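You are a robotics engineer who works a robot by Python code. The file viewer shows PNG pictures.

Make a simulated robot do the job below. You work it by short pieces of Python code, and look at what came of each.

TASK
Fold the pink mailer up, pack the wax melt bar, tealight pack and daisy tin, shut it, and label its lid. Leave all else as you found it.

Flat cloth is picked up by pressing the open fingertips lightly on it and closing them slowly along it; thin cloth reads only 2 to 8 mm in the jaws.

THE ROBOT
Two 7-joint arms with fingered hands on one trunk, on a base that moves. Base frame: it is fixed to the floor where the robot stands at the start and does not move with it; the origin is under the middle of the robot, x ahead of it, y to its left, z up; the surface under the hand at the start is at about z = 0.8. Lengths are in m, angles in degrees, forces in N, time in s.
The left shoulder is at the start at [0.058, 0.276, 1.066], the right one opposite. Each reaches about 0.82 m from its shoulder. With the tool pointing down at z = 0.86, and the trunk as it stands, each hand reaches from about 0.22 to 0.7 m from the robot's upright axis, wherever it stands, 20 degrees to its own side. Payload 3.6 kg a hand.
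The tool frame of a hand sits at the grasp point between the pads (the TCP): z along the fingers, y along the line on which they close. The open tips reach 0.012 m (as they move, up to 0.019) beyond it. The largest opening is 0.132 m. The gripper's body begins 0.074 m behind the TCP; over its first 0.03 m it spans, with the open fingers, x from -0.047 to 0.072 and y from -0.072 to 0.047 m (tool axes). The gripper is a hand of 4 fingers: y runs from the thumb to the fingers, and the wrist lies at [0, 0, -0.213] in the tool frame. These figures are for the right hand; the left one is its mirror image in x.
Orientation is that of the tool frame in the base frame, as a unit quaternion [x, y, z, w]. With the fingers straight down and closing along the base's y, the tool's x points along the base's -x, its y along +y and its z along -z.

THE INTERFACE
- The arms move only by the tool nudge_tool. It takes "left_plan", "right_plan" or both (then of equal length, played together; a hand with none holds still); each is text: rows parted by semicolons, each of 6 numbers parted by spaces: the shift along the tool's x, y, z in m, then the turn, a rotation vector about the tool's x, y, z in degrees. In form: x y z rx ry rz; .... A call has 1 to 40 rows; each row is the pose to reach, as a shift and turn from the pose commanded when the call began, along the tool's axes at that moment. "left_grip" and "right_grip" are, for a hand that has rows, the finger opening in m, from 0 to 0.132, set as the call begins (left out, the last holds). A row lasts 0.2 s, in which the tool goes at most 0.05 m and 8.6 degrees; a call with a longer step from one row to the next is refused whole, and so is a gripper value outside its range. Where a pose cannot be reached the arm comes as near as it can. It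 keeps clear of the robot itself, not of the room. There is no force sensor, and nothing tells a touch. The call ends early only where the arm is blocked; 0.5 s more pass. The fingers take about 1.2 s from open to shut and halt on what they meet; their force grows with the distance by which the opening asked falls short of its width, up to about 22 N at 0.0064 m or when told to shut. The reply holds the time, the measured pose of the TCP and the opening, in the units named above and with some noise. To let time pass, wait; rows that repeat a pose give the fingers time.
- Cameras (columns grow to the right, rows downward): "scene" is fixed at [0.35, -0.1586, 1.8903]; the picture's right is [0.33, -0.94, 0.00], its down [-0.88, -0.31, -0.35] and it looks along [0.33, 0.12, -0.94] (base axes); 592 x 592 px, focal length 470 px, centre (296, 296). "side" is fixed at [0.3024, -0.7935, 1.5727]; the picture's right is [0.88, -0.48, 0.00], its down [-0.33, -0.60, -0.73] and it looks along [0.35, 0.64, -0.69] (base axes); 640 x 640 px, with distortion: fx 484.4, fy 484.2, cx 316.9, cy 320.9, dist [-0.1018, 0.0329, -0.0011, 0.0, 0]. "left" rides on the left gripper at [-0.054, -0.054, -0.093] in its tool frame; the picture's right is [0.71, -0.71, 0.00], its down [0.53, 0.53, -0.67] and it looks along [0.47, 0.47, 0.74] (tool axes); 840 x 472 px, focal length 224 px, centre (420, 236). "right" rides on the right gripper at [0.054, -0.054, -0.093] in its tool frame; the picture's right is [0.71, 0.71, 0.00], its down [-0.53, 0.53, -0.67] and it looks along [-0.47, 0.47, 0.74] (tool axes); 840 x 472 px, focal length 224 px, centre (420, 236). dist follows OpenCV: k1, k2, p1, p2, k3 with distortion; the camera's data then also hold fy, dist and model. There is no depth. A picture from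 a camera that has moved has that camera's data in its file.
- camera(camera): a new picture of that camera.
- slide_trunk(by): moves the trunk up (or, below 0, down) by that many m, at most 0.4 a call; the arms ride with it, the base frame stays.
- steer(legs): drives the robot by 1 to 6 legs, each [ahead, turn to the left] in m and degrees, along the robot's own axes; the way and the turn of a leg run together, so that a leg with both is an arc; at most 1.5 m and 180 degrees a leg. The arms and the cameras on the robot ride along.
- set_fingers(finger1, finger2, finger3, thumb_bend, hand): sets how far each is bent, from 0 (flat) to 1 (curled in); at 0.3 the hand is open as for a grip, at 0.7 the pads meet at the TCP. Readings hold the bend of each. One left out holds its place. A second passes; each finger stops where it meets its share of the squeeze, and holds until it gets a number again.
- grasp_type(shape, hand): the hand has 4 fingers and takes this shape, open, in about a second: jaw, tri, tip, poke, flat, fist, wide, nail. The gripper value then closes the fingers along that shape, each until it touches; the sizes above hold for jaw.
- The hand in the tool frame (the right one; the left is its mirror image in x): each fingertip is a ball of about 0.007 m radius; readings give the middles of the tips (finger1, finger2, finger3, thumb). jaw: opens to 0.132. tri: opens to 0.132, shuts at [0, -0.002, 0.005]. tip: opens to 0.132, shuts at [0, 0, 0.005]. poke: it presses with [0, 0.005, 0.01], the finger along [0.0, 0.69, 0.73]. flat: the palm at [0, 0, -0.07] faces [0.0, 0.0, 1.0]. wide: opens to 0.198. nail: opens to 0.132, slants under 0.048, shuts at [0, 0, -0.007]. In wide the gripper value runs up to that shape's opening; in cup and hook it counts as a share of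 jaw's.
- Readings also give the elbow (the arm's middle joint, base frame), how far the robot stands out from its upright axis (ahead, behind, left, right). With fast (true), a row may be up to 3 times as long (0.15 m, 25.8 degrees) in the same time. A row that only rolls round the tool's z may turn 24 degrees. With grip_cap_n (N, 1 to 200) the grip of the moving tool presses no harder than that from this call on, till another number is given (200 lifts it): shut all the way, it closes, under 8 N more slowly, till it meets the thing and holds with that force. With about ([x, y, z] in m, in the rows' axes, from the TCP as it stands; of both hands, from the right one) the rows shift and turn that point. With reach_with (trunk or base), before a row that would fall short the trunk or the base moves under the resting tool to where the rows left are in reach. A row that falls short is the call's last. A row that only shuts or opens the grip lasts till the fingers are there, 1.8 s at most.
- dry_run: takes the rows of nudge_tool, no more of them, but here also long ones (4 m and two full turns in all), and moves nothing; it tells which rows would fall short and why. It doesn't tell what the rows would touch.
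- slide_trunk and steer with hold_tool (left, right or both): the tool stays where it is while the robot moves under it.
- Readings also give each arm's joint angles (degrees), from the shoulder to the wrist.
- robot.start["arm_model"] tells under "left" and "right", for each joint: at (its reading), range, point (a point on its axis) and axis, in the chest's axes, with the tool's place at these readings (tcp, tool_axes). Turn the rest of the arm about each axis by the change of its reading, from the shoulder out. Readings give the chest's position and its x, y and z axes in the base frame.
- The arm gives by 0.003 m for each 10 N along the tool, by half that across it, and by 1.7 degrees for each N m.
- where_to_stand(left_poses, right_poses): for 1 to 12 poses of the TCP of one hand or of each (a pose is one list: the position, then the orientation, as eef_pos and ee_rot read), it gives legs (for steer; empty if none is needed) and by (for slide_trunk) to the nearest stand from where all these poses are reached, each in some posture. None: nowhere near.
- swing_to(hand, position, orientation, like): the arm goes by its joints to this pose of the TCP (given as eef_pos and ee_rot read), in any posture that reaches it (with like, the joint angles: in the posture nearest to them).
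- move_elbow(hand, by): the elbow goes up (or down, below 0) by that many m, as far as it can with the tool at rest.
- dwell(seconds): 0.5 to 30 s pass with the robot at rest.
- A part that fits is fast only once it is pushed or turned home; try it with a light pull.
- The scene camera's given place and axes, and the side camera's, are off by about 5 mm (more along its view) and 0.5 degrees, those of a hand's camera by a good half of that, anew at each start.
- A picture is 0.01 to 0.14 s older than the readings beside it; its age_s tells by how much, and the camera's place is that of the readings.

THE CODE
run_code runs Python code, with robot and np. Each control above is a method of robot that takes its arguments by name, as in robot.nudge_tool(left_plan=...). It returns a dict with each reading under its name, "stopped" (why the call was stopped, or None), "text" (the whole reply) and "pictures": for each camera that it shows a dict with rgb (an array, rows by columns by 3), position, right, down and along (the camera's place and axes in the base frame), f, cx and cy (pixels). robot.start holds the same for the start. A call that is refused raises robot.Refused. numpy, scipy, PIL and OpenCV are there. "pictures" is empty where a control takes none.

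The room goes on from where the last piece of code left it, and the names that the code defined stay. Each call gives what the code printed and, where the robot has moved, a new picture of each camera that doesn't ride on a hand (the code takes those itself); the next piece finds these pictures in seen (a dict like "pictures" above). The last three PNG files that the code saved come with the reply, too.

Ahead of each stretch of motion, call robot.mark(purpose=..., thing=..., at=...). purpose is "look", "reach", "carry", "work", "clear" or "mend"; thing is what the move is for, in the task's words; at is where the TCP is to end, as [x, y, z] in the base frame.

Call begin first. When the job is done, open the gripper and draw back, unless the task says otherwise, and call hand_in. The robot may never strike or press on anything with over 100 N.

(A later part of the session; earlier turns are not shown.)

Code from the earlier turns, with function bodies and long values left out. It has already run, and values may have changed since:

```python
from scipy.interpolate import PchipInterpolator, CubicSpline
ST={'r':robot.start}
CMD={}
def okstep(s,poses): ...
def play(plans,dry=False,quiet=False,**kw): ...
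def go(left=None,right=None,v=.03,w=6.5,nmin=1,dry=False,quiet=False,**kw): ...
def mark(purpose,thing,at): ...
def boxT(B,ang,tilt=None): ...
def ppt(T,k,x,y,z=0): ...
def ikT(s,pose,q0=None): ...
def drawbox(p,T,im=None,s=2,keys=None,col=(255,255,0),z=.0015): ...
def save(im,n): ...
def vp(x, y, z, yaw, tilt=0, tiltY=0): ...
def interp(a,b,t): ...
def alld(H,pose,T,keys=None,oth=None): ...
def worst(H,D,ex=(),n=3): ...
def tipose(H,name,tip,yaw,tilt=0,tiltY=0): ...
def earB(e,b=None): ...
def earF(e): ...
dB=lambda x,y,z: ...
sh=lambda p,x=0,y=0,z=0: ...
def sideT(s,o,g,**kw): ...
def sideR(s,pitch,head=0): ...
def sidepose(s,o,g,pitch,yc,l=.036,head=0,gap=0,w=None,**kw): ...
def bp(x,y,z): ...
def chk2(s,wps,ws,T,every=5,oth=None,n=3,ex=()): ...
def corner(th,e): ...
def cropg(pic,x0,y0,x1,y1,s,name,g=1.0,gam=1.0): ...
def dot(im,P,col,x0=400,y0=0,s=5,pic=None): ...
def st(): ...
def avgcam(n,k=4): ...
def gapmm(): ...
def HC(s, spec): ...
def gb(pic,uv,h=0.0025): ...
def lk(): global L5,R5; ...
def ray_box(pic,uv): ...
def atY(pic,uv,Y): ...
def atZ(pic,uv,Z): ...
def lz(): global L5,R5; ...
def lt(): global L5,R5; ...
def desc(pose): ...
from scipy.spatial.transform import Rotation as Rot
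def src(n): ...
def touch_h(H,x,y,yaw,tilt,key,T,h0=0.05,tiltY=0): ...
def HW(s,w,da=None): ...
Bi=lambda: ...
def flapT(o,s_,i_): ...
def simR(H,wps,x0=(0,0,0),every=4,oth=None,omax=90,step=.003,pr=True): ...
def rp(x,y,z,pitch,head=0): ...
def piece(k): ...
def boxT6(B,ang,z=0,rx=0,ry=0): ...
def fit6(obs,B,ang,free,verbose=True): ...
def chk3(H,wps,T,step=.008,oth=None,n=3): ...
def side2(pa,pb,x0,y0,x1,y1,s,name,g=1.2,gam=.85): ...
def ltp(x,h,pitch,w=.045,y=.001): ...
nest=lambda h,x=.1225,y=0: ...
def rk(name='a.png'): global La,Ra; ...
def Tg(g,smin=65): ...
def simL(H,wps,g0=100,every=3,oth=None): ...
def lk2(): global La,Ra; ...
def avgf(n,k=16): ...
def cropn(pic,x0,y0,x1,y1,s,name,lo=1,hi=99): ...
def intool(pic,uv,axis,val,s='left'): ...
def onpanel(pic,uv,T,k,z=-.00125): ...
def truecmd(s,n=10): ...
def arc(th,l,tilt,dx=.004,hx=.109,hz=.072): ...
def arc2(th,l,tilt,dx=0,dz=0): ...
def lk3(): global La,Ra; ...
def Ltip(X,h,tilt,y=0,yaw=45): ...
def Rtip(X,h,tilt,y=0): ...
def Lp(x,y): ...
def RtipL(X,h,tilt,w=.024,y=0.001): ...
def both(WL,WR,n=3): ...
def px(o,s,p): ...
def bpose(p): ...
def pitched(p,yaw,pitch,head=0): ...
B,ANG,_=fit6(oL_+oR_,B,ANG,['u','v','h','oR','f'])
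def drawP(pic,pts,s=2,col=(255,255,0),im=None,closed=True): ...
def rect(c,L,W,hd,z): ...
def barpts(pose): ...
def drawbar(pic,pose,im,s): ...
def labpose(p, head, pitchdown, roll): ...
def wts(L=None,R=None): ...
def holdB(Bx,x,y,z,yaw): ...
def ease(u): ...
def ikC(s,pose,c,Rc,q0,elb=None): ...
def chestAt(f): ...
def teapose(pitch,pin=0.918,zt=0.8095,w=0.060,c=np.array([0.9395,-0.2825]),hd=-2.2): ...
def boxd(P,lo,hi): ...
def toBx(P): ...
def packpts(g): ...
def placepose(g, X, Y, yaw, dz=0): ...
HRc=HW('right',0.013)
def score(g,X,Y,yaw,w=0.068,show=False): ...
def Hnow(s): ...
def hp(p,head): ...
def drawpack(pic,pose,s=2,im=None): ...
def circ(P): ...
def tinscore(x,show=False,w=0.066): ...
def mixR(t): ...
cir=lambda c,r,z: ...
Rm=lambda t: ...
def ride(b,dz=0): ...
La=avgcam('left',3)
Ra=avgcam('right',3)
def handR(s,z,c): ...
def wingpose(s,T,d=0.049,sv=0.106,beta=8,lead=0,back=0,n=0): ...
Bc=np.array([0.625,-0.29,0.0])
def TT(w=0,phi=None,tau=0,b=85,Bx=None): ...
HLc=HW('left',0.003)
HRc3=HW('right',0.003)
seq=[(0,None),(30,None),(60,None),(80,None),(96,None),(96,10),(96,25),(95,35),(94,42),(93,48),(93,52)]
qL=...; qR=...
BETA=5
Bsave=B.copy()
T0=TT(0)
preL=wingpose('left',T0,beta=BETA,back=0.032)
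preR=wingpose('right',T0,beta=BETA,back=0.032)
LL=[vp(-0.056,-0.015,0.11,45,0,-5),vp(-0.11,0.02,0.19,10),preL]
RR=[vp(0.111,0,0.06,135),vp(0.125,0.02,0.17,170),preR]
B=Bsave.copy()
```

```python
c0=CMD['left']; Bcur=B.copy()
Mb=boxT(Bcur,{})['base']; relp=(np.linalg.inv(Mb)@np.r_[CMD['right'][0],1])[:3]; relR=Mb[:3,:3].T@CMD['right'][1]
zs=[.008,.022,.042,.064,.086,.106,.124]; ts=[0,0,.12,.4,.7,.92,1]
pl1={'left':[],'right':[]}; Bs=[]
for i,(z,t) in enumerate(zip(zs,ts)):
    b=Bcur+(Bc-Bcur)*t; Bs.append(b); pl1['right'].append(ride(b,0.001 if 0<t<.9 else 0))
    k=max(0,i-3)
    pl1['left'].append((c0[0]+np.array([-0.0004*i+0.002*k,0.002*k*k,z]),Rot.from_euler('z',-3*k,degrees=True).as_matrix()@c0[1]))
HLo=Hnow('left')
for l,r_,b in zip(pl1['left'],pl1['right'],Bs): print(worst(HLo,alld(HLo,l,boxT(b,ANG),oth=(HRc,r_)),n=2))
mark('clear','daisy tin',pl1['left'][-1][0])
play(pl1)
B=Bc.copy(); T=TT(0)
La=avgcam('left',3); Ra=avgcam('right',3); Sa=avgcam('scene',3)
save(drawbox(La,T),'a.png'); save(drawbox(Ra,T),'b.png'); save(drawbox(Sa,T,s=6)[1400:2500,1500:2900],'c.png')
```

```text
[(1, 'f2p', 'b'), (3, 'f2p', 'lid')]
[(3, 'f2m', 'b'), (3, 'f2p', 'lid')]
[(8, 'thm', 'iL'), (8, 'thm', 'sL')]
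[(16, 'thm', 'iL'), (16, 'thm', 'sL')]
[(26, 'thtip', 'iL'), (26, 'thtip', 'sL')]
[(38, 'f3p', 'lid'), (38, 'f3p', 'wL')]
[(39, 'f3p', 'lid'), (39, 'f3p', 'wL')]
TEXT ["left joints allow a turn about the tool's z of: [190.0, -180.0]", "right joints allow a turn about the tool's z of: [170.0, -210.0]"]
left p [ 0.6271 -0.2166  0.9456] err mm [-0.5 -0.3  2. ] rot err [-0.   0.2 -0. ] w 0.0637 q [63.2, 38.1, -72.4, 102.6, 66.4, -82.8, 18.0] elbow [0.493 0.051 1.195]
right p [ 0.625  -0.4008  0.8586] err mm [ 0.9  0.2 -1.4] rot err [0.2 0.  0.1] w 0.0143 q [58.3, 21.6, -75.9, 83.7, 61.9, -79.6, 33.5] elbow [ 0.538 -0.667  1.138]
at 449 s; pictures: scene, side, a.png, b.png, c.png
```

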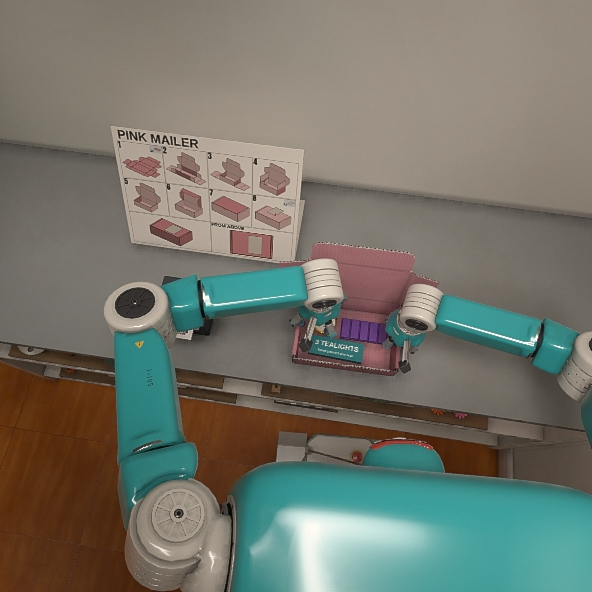

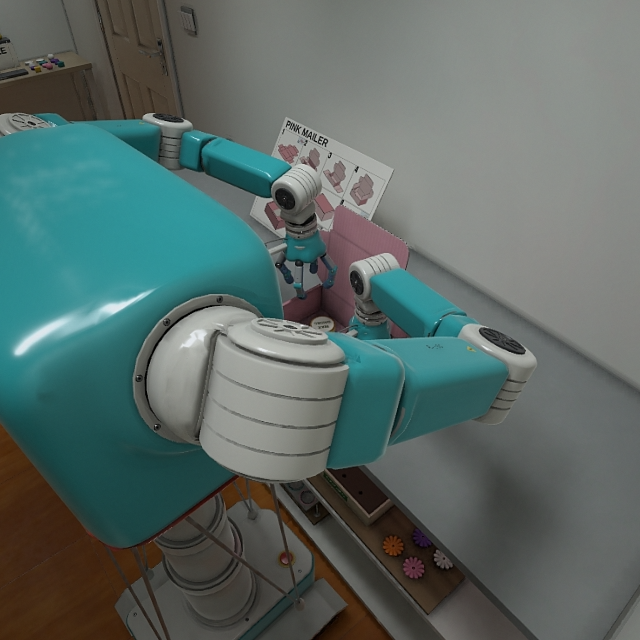

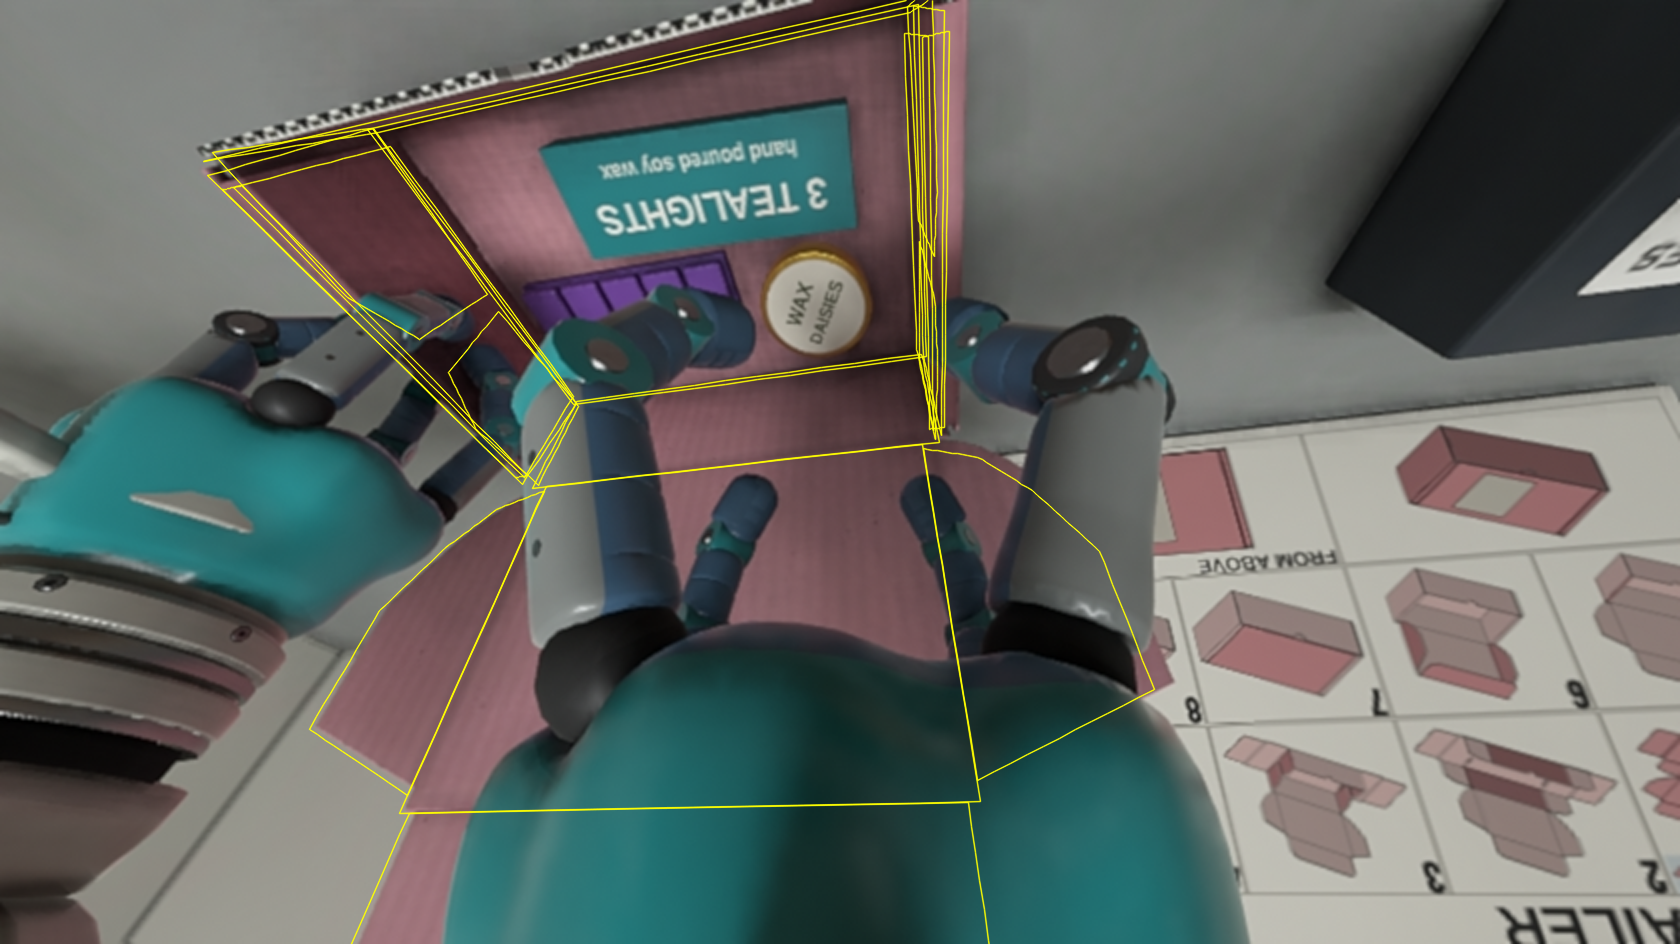

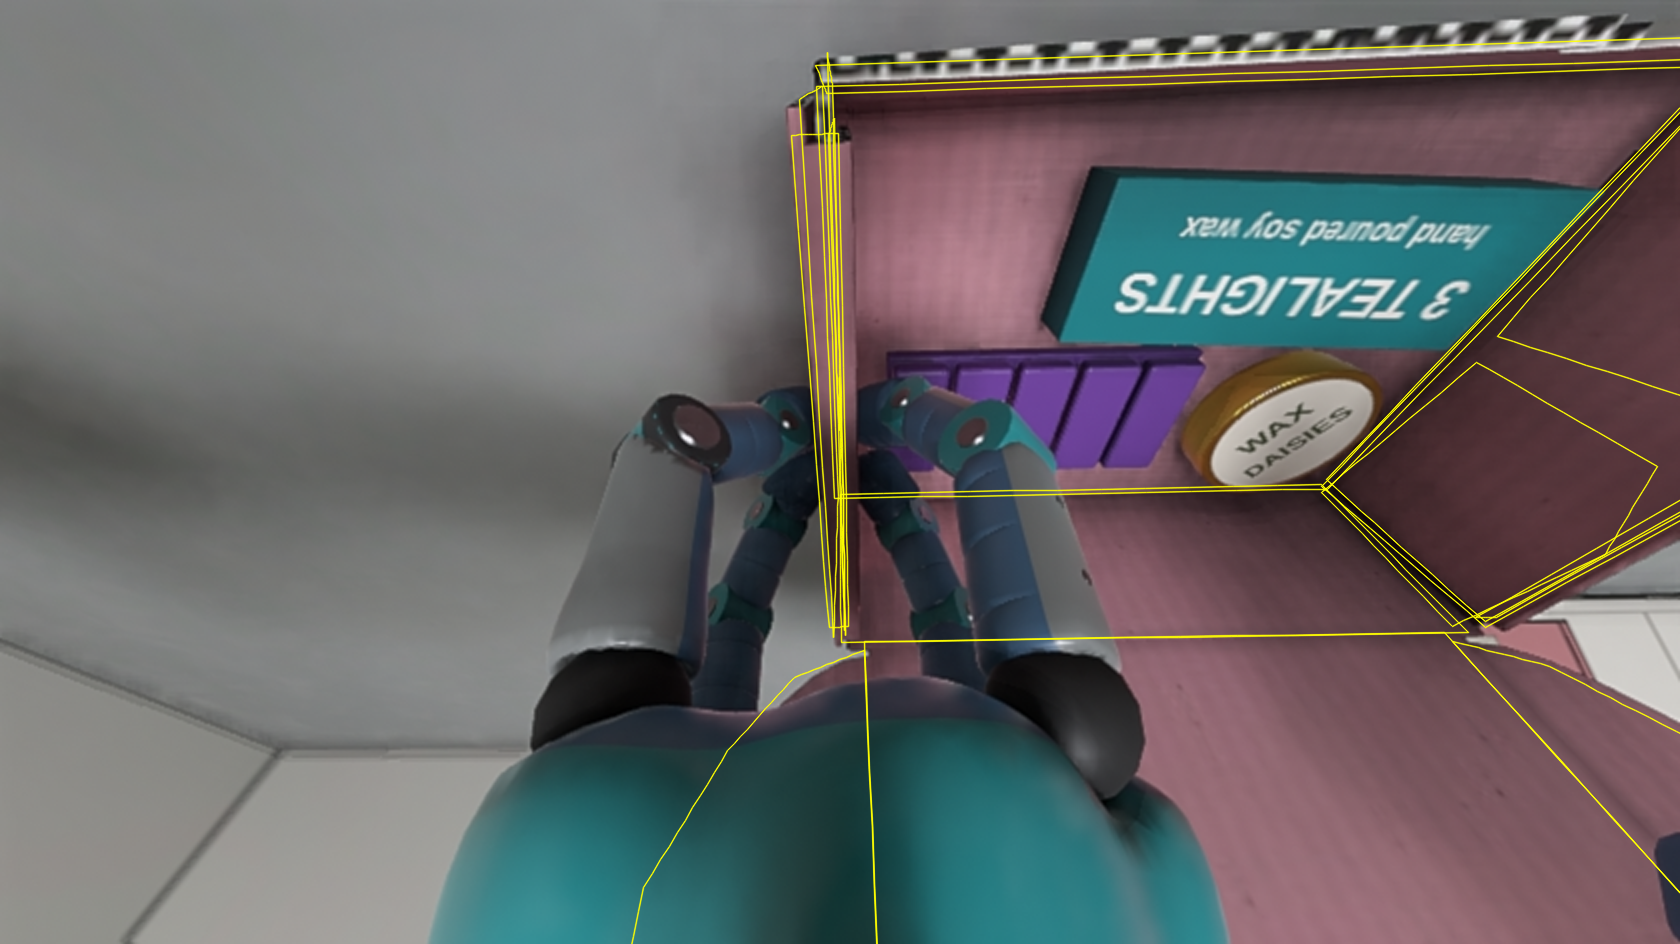

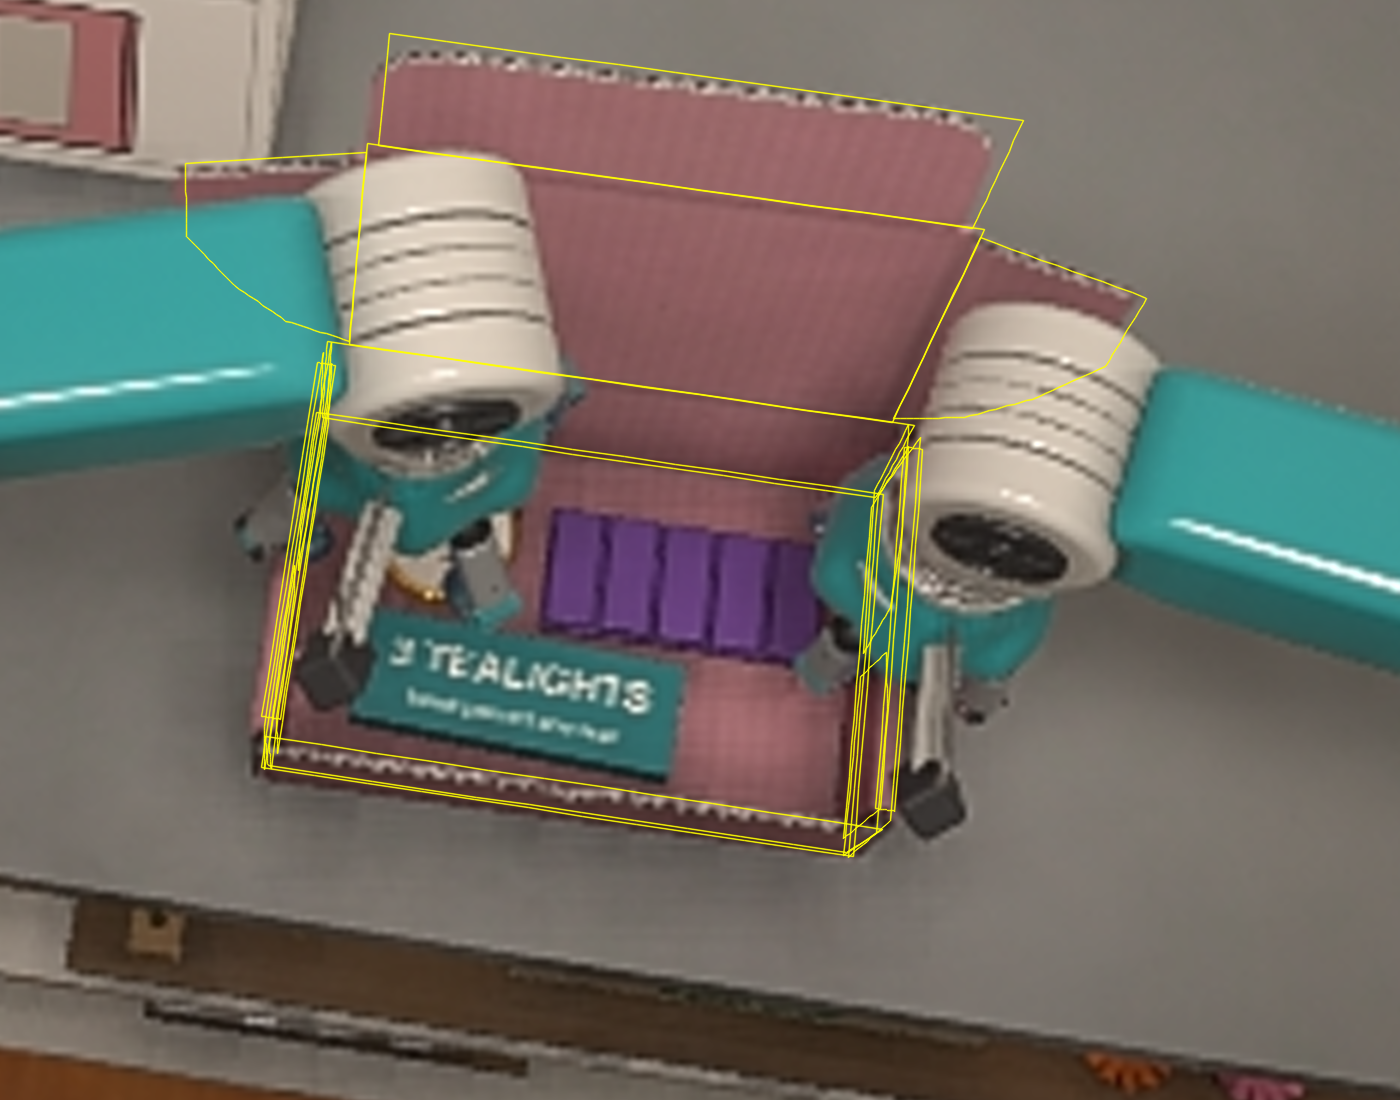

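```python
Bc=np.array([0.6225,-0.2878,1.0]); B=Bc.copy(); T=TT(0)
preL=wingpose('left',T,beta=BETA,back=0.036); preR=wingpose('right',T,beta=BETA,back=0.036)
def curve(a,b,pts,ts,N,rot=lambda u:u):
    fp=PchipInterpolator(ts,np.array([a[0]]+pts+[b[0]]))
    return [(fp(ease(i/N)),interp(a,b,float(np.clip(rot(ease(i/N)),0,1)))[1]) for i in range(1,N+1)]
N=16
a=CMD['left']; plL=curve(a,preL,[bp(-0.11,0.012,0.19),bp(-0.15,0.05,0.222)],[0,.35,.68,1],N)
a=CMD['right']; plR=curve(a,preR,[a[0]+np.array([0,0,0.003]),a[0]+np.array([0,0,0.04]),bp(0.128,0.012,0.18),bp(0.152,0.052,0.222)],[0,.05,.2,.52,.76,1],N,rot=lambda u:(u-.16)/.84)
print(okstep('left',plL),okstep('right',plR))
HL=HW('left',0.04); HR=HW('right',0.04)
for l,r_ in zip(plL,plR): print(worst(HL,alld(HL,l,T,oth=(HR,r_)),n=1),worst(HR,alld(HR,r_,T),n=2))
play({'left':plL,'right':plR},dry=True)
```

```text
True False
[(38, 'f3p', 'lid')] [(6, 'f2tip', 'iR'), (7, 'thtip', 'oR')]
[(36, 'f3p', 'lid')] [(6, 'f2tip', 'iR'), (7, 'thtip', 'oR')]
[(34, 'f3p', 'lid')] [(7, 'f2tip', 'iR'), (7, 'f2tip', 'sR')]
[(32, 'f3p', 'wL')] [(19, 'f1tip', 'iR'), (19, 'f3tip', 'oR')]
[(30, 'f3p', 'wL')] [(34, 'f3tip', 'oR'), (34, 'f3tip', 'sR')]
[(30, 'f3p', 'wL')] [(34, 'f3p', 'wR'), (48, 'f3p', 'lid')]
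[(30, 'f3m', 'wL')] [(30, 'f3p', 'wR'), (43, 'f3p', 'lid')]
[(27, 'f3m', 'wL')] [(26, 'f3p', 'wR'), (39, 'f3p', 'lid')]
[(24, 'f3m', 'wL')] [(25, 'f3m', 'wR'), (34, 'f3p', 'lid')]
[(21, 'f3d', 'wL')] [(22, 'f3m', 'wR'), (33, 'f3m', 'lid')]
[(15, 'f3tip', 'wL')] [(21, 'f3d', 'wR'), (31, 'f3p', 'tuck')]
[(11, 'f3tip', 'wL')] [(14, 'f3tip', 'wR'), (27, 'f3p', 'tuck')]
[(9, 'f3tip', 'wL')] [(9, 'f3tip', 'wR'), (26, 'f3m', 'lid')]
[(10, 'f3tip', 'wL')] [(9, 'f3tip', 'wR'), (26, 'f3m', 'lid')]
[(13, 'f3tip', 'wL')] [(12, 'f3tip', 'wR'), (28, 'f3d', 'lid')]
[(16, 'f3tip', 'wL')] [(16, 'f3tip', 'wR'), (28, 'palm', 'tuck')]
dry: every row is in reach
left fingertips at the last pose, as now bent (base frame): [[0.697, 0.023, 1.016], [0.708, -0.029, 1.02], [0.76, -0.019, 1.014], [0.749, 0.034, 1.009]]
right fingertips at the last pose, as now bent (base frame): [[0.785, -0.313, 1.012], [0.781, -0.296, 1.015], [0.797, -0.294, 1.011], [0.801, -0.309, 1.011]]
at 449 s; pictures: scene, side
```

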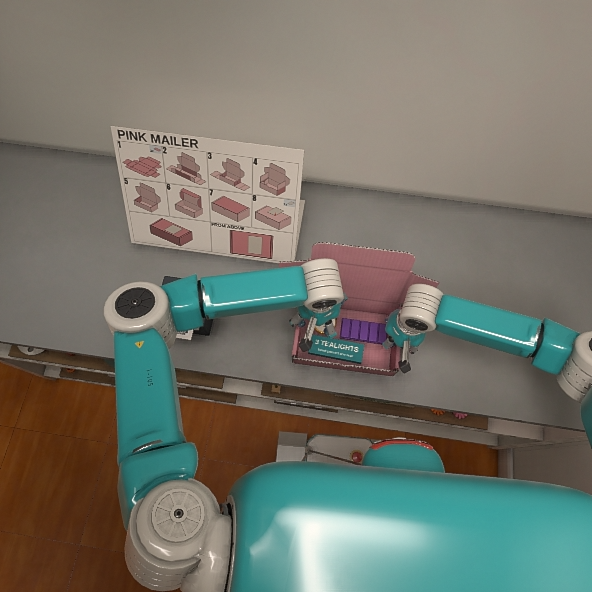

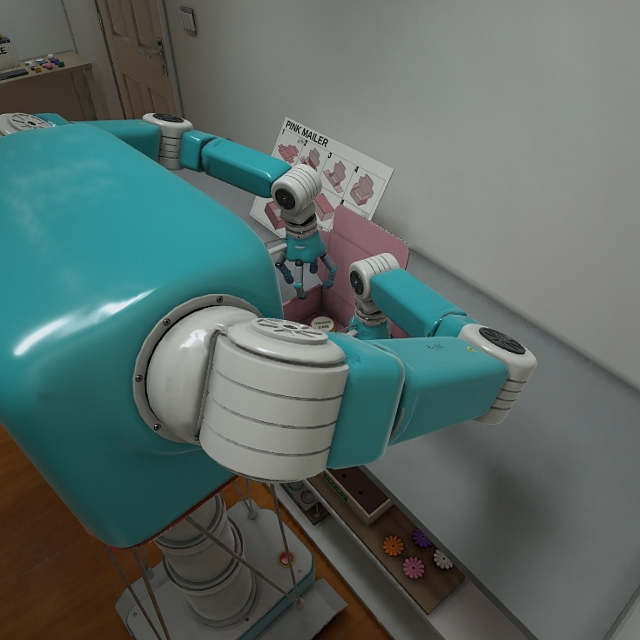

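```python
N=18
a=CMD['left']; plL=curve(a,preL,[bp(-0.11,0.012,0.192),bp(-0.151,0.05,0.226)],[0,.35,.68,1],N)
a=CMD['right']; plR=curve(a,preR,[a[0]+np.array([0,0,0.003]),a[0]+np.array([0,0,0.04]),bp(0.128,0.012,0.182),bp(0.153,0.052,0.226)],[0,.05,.2,.52,.76,1],N,rot=lambda u:(u-.16)/.84)
print(okstep('left',plL),okstep('right',plR))
mark('reach','pink mailer',wingpose('left',T,beta=BETA)[0])
play({'left':plL,'right':plR},left_grip=0.04,right_grip=0.04,grip_cap_n=200)
La=avgcam('left',3); Ra=avgcam('right',3); Sa=avgcam('scene',3)
save(drawbox(La,T),'a.png'); save(drawbox(Ra,T),'b.png'); save(drawbox(Sa,T,s=6)[1400:2500,1500:2900],'c.png')
```

```text
True True
TEXT ["left joints allow a turn about the tool's z of: [70.0, -260.0]", "right joints allow a turn about the tool's z of: [250.0, -90.0]"]
left p [ 0.7165 -0.1285  1.02  ] err mm [-1.3  1.   2.3] rot err [ 0.   0.2 -0.3] w 0.0398 q [72.4, 41.7, -67.1, 73.0, 90.5, -89.4, -93.9] elbow [0.505 0.053 1.248]
right p [ 0.724  -0.4413  1.0152] err mm [ 0.8  1.4 -2.5] rot err [0.3 0.2 0.2] w 0.0395 q [74.0, 30.4, -66.2, 71.8, 87.4, -88.9, -78.1] elbow [ 0.572 -0.687  1.238]
at 453 s; pictures: scene, side, a.png, b.png, c.png
```

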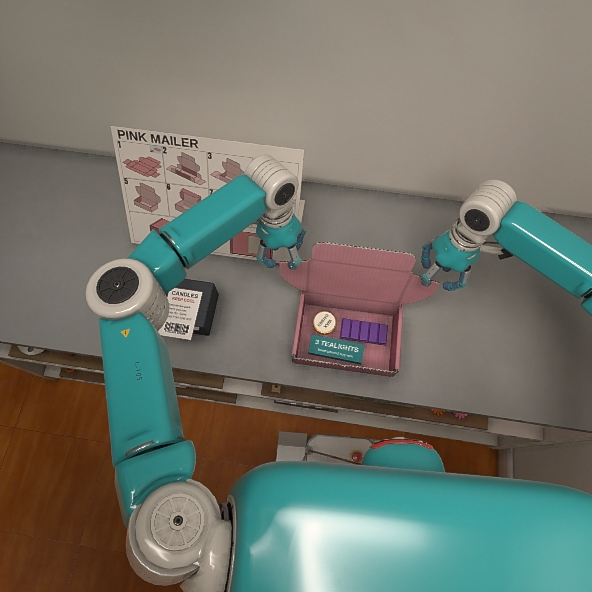

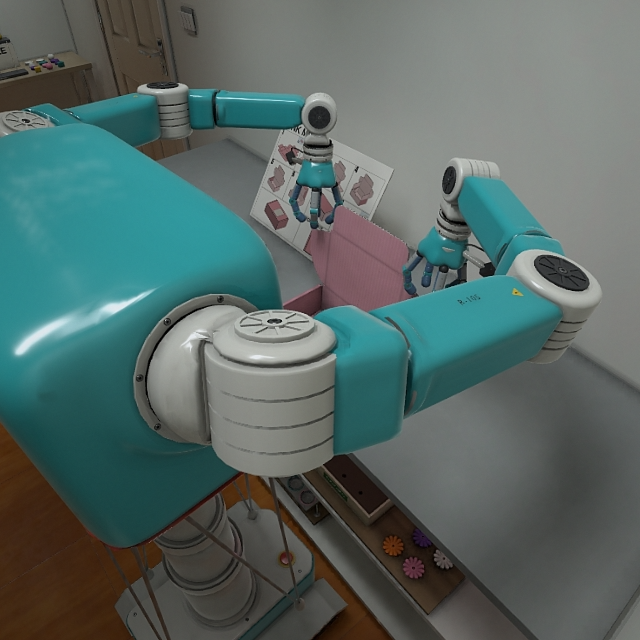

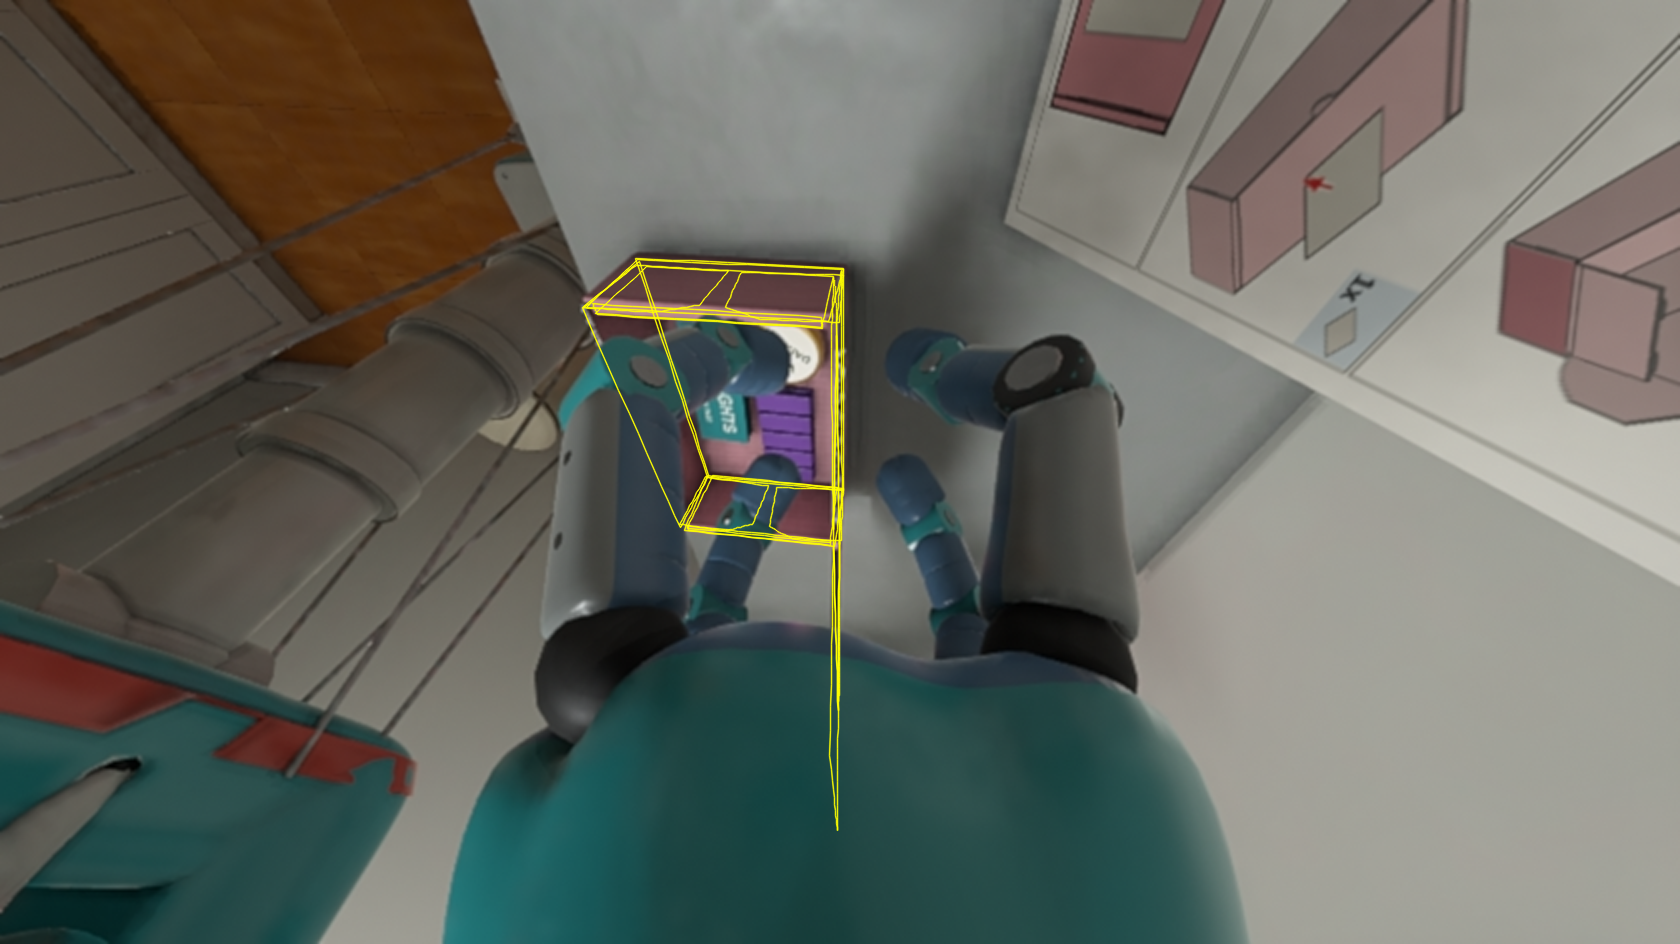

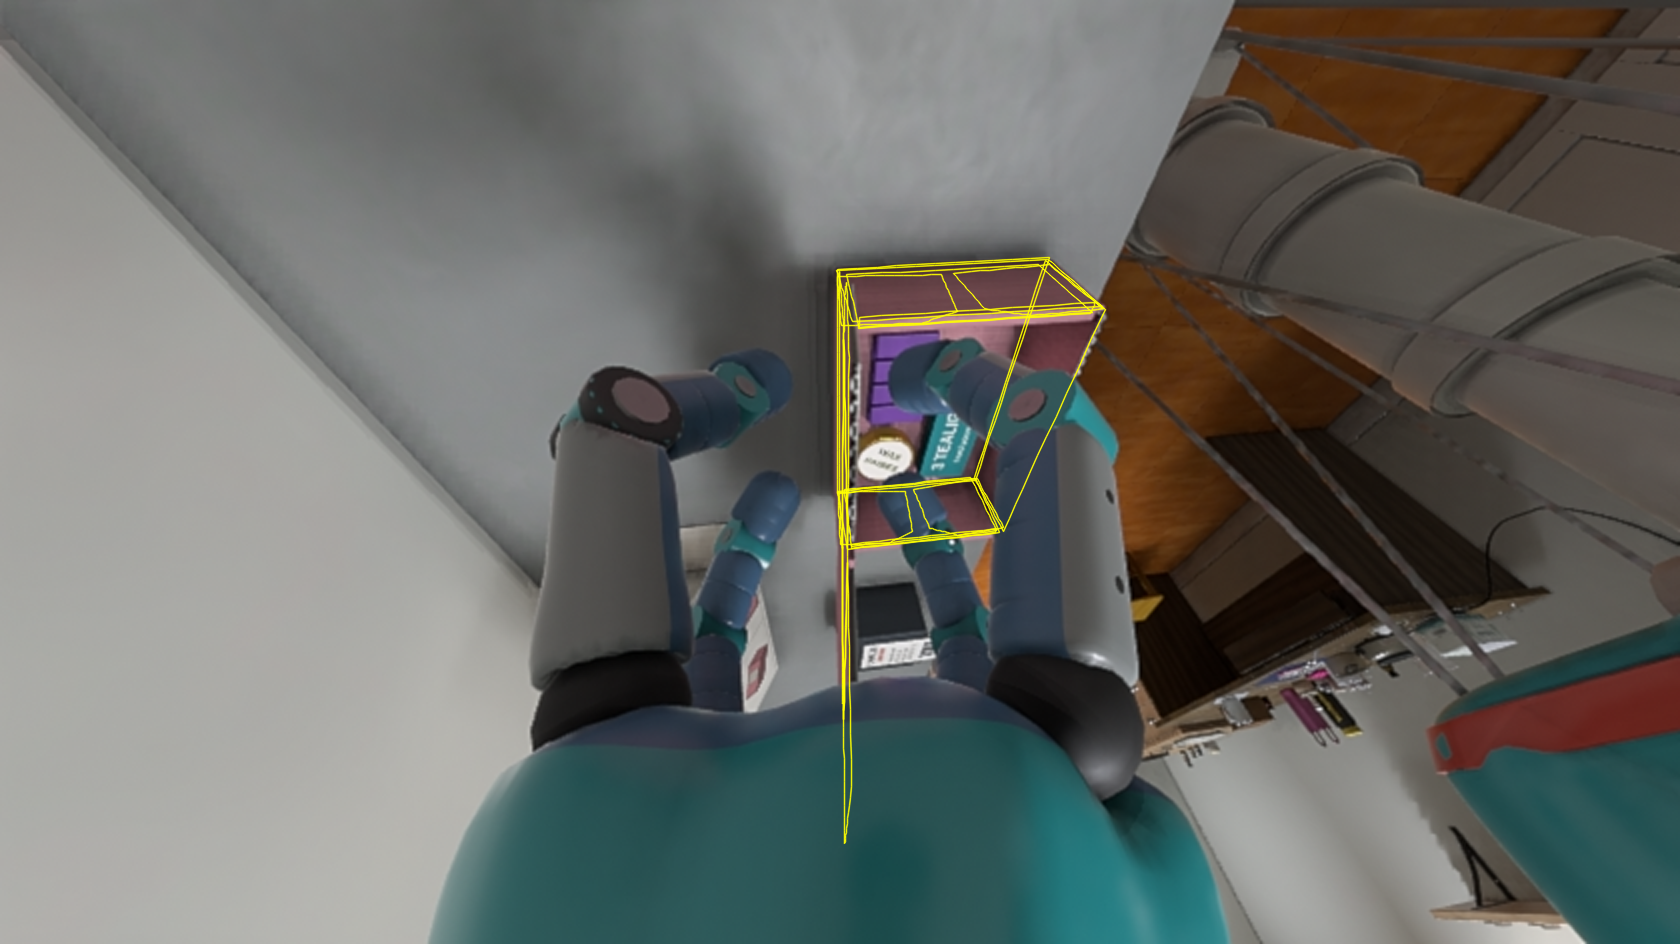

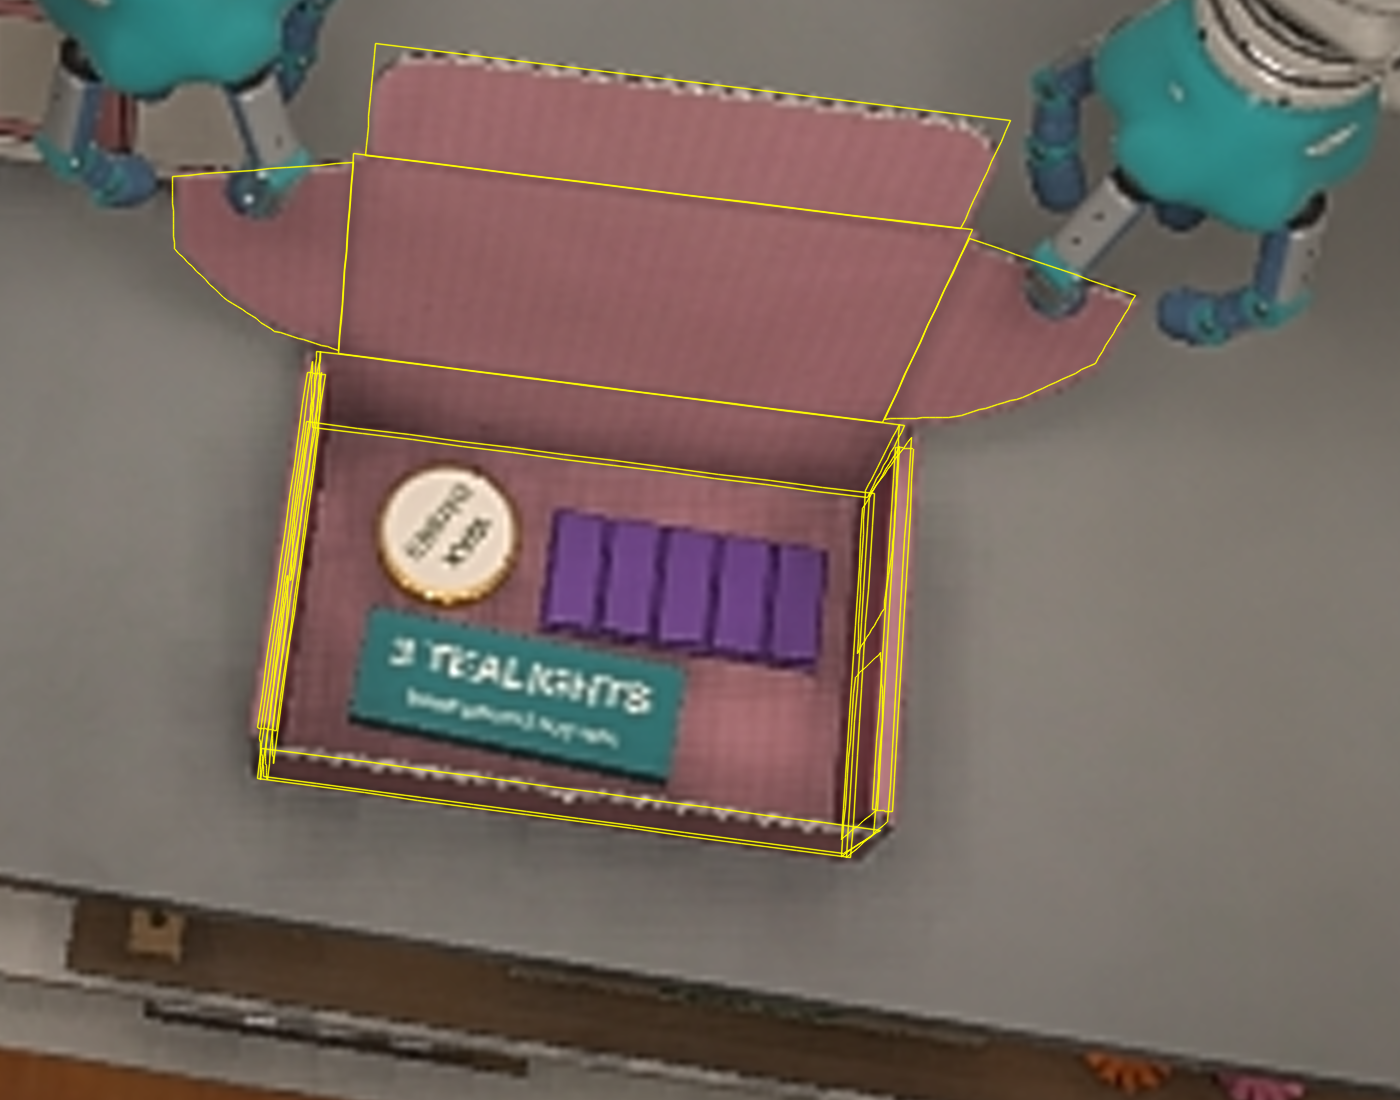

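```python
gL=wingpose('left',T,beta=BETA,d=0.048); gR=wingpose('right',T,beta=BETA,d=0.048,n=0.002)
gL=(gL[0]+np.array([0.001,0,-0.001]),gL[1]); gR=(gR[0]+np.array([-0.0005,0,0.0012]),gR[1])
go(left=[gL],right=[gR],v=.014,nmin=3,left_grip=0.026,right_grip=0.026)
La=avgcam('left',2); Ra=avgcam('right',2); Sa=avgcam('scene',3)
cropg(La,320,100,520,320,5,'a.png',1.3,.8); cropg(Ra,320,100,520,340,5,'b.png',1.3,.8); save(drawbox(Sa,T,s=8)[1750:2700,1950:3900],'c.png')
```

```text
TEXT ["left joints allow a turn about the tool's z of: [70.0, -260.0]", "right joints allow a turn about the tool's z of: [250.0, -90.0]"]
left p [ 0.7114 -0.1337  0.9826] err mm [-3.1  0.   1.5] rot err [ 0.   0.2 -0.3] w 0.0247 q [70.2, 40.3, -70.1, 72.4, 89.5, -85.0, -93.8] elbow [0.505 0.05  1.236]
right p [ 0.7165 -0.437   0.9814] err mm [ 0.2  1.7 -2.2] rot err [0.3 0.  0.1] w 0.0253 q [71.8, 29.3, -69.0, 71.7, 85.9, -84.9, -77.7] elbow [ 0.57  -0.685  1.225]
at 455 s; pictures: scene, side, a.png, b.png, c.png
```

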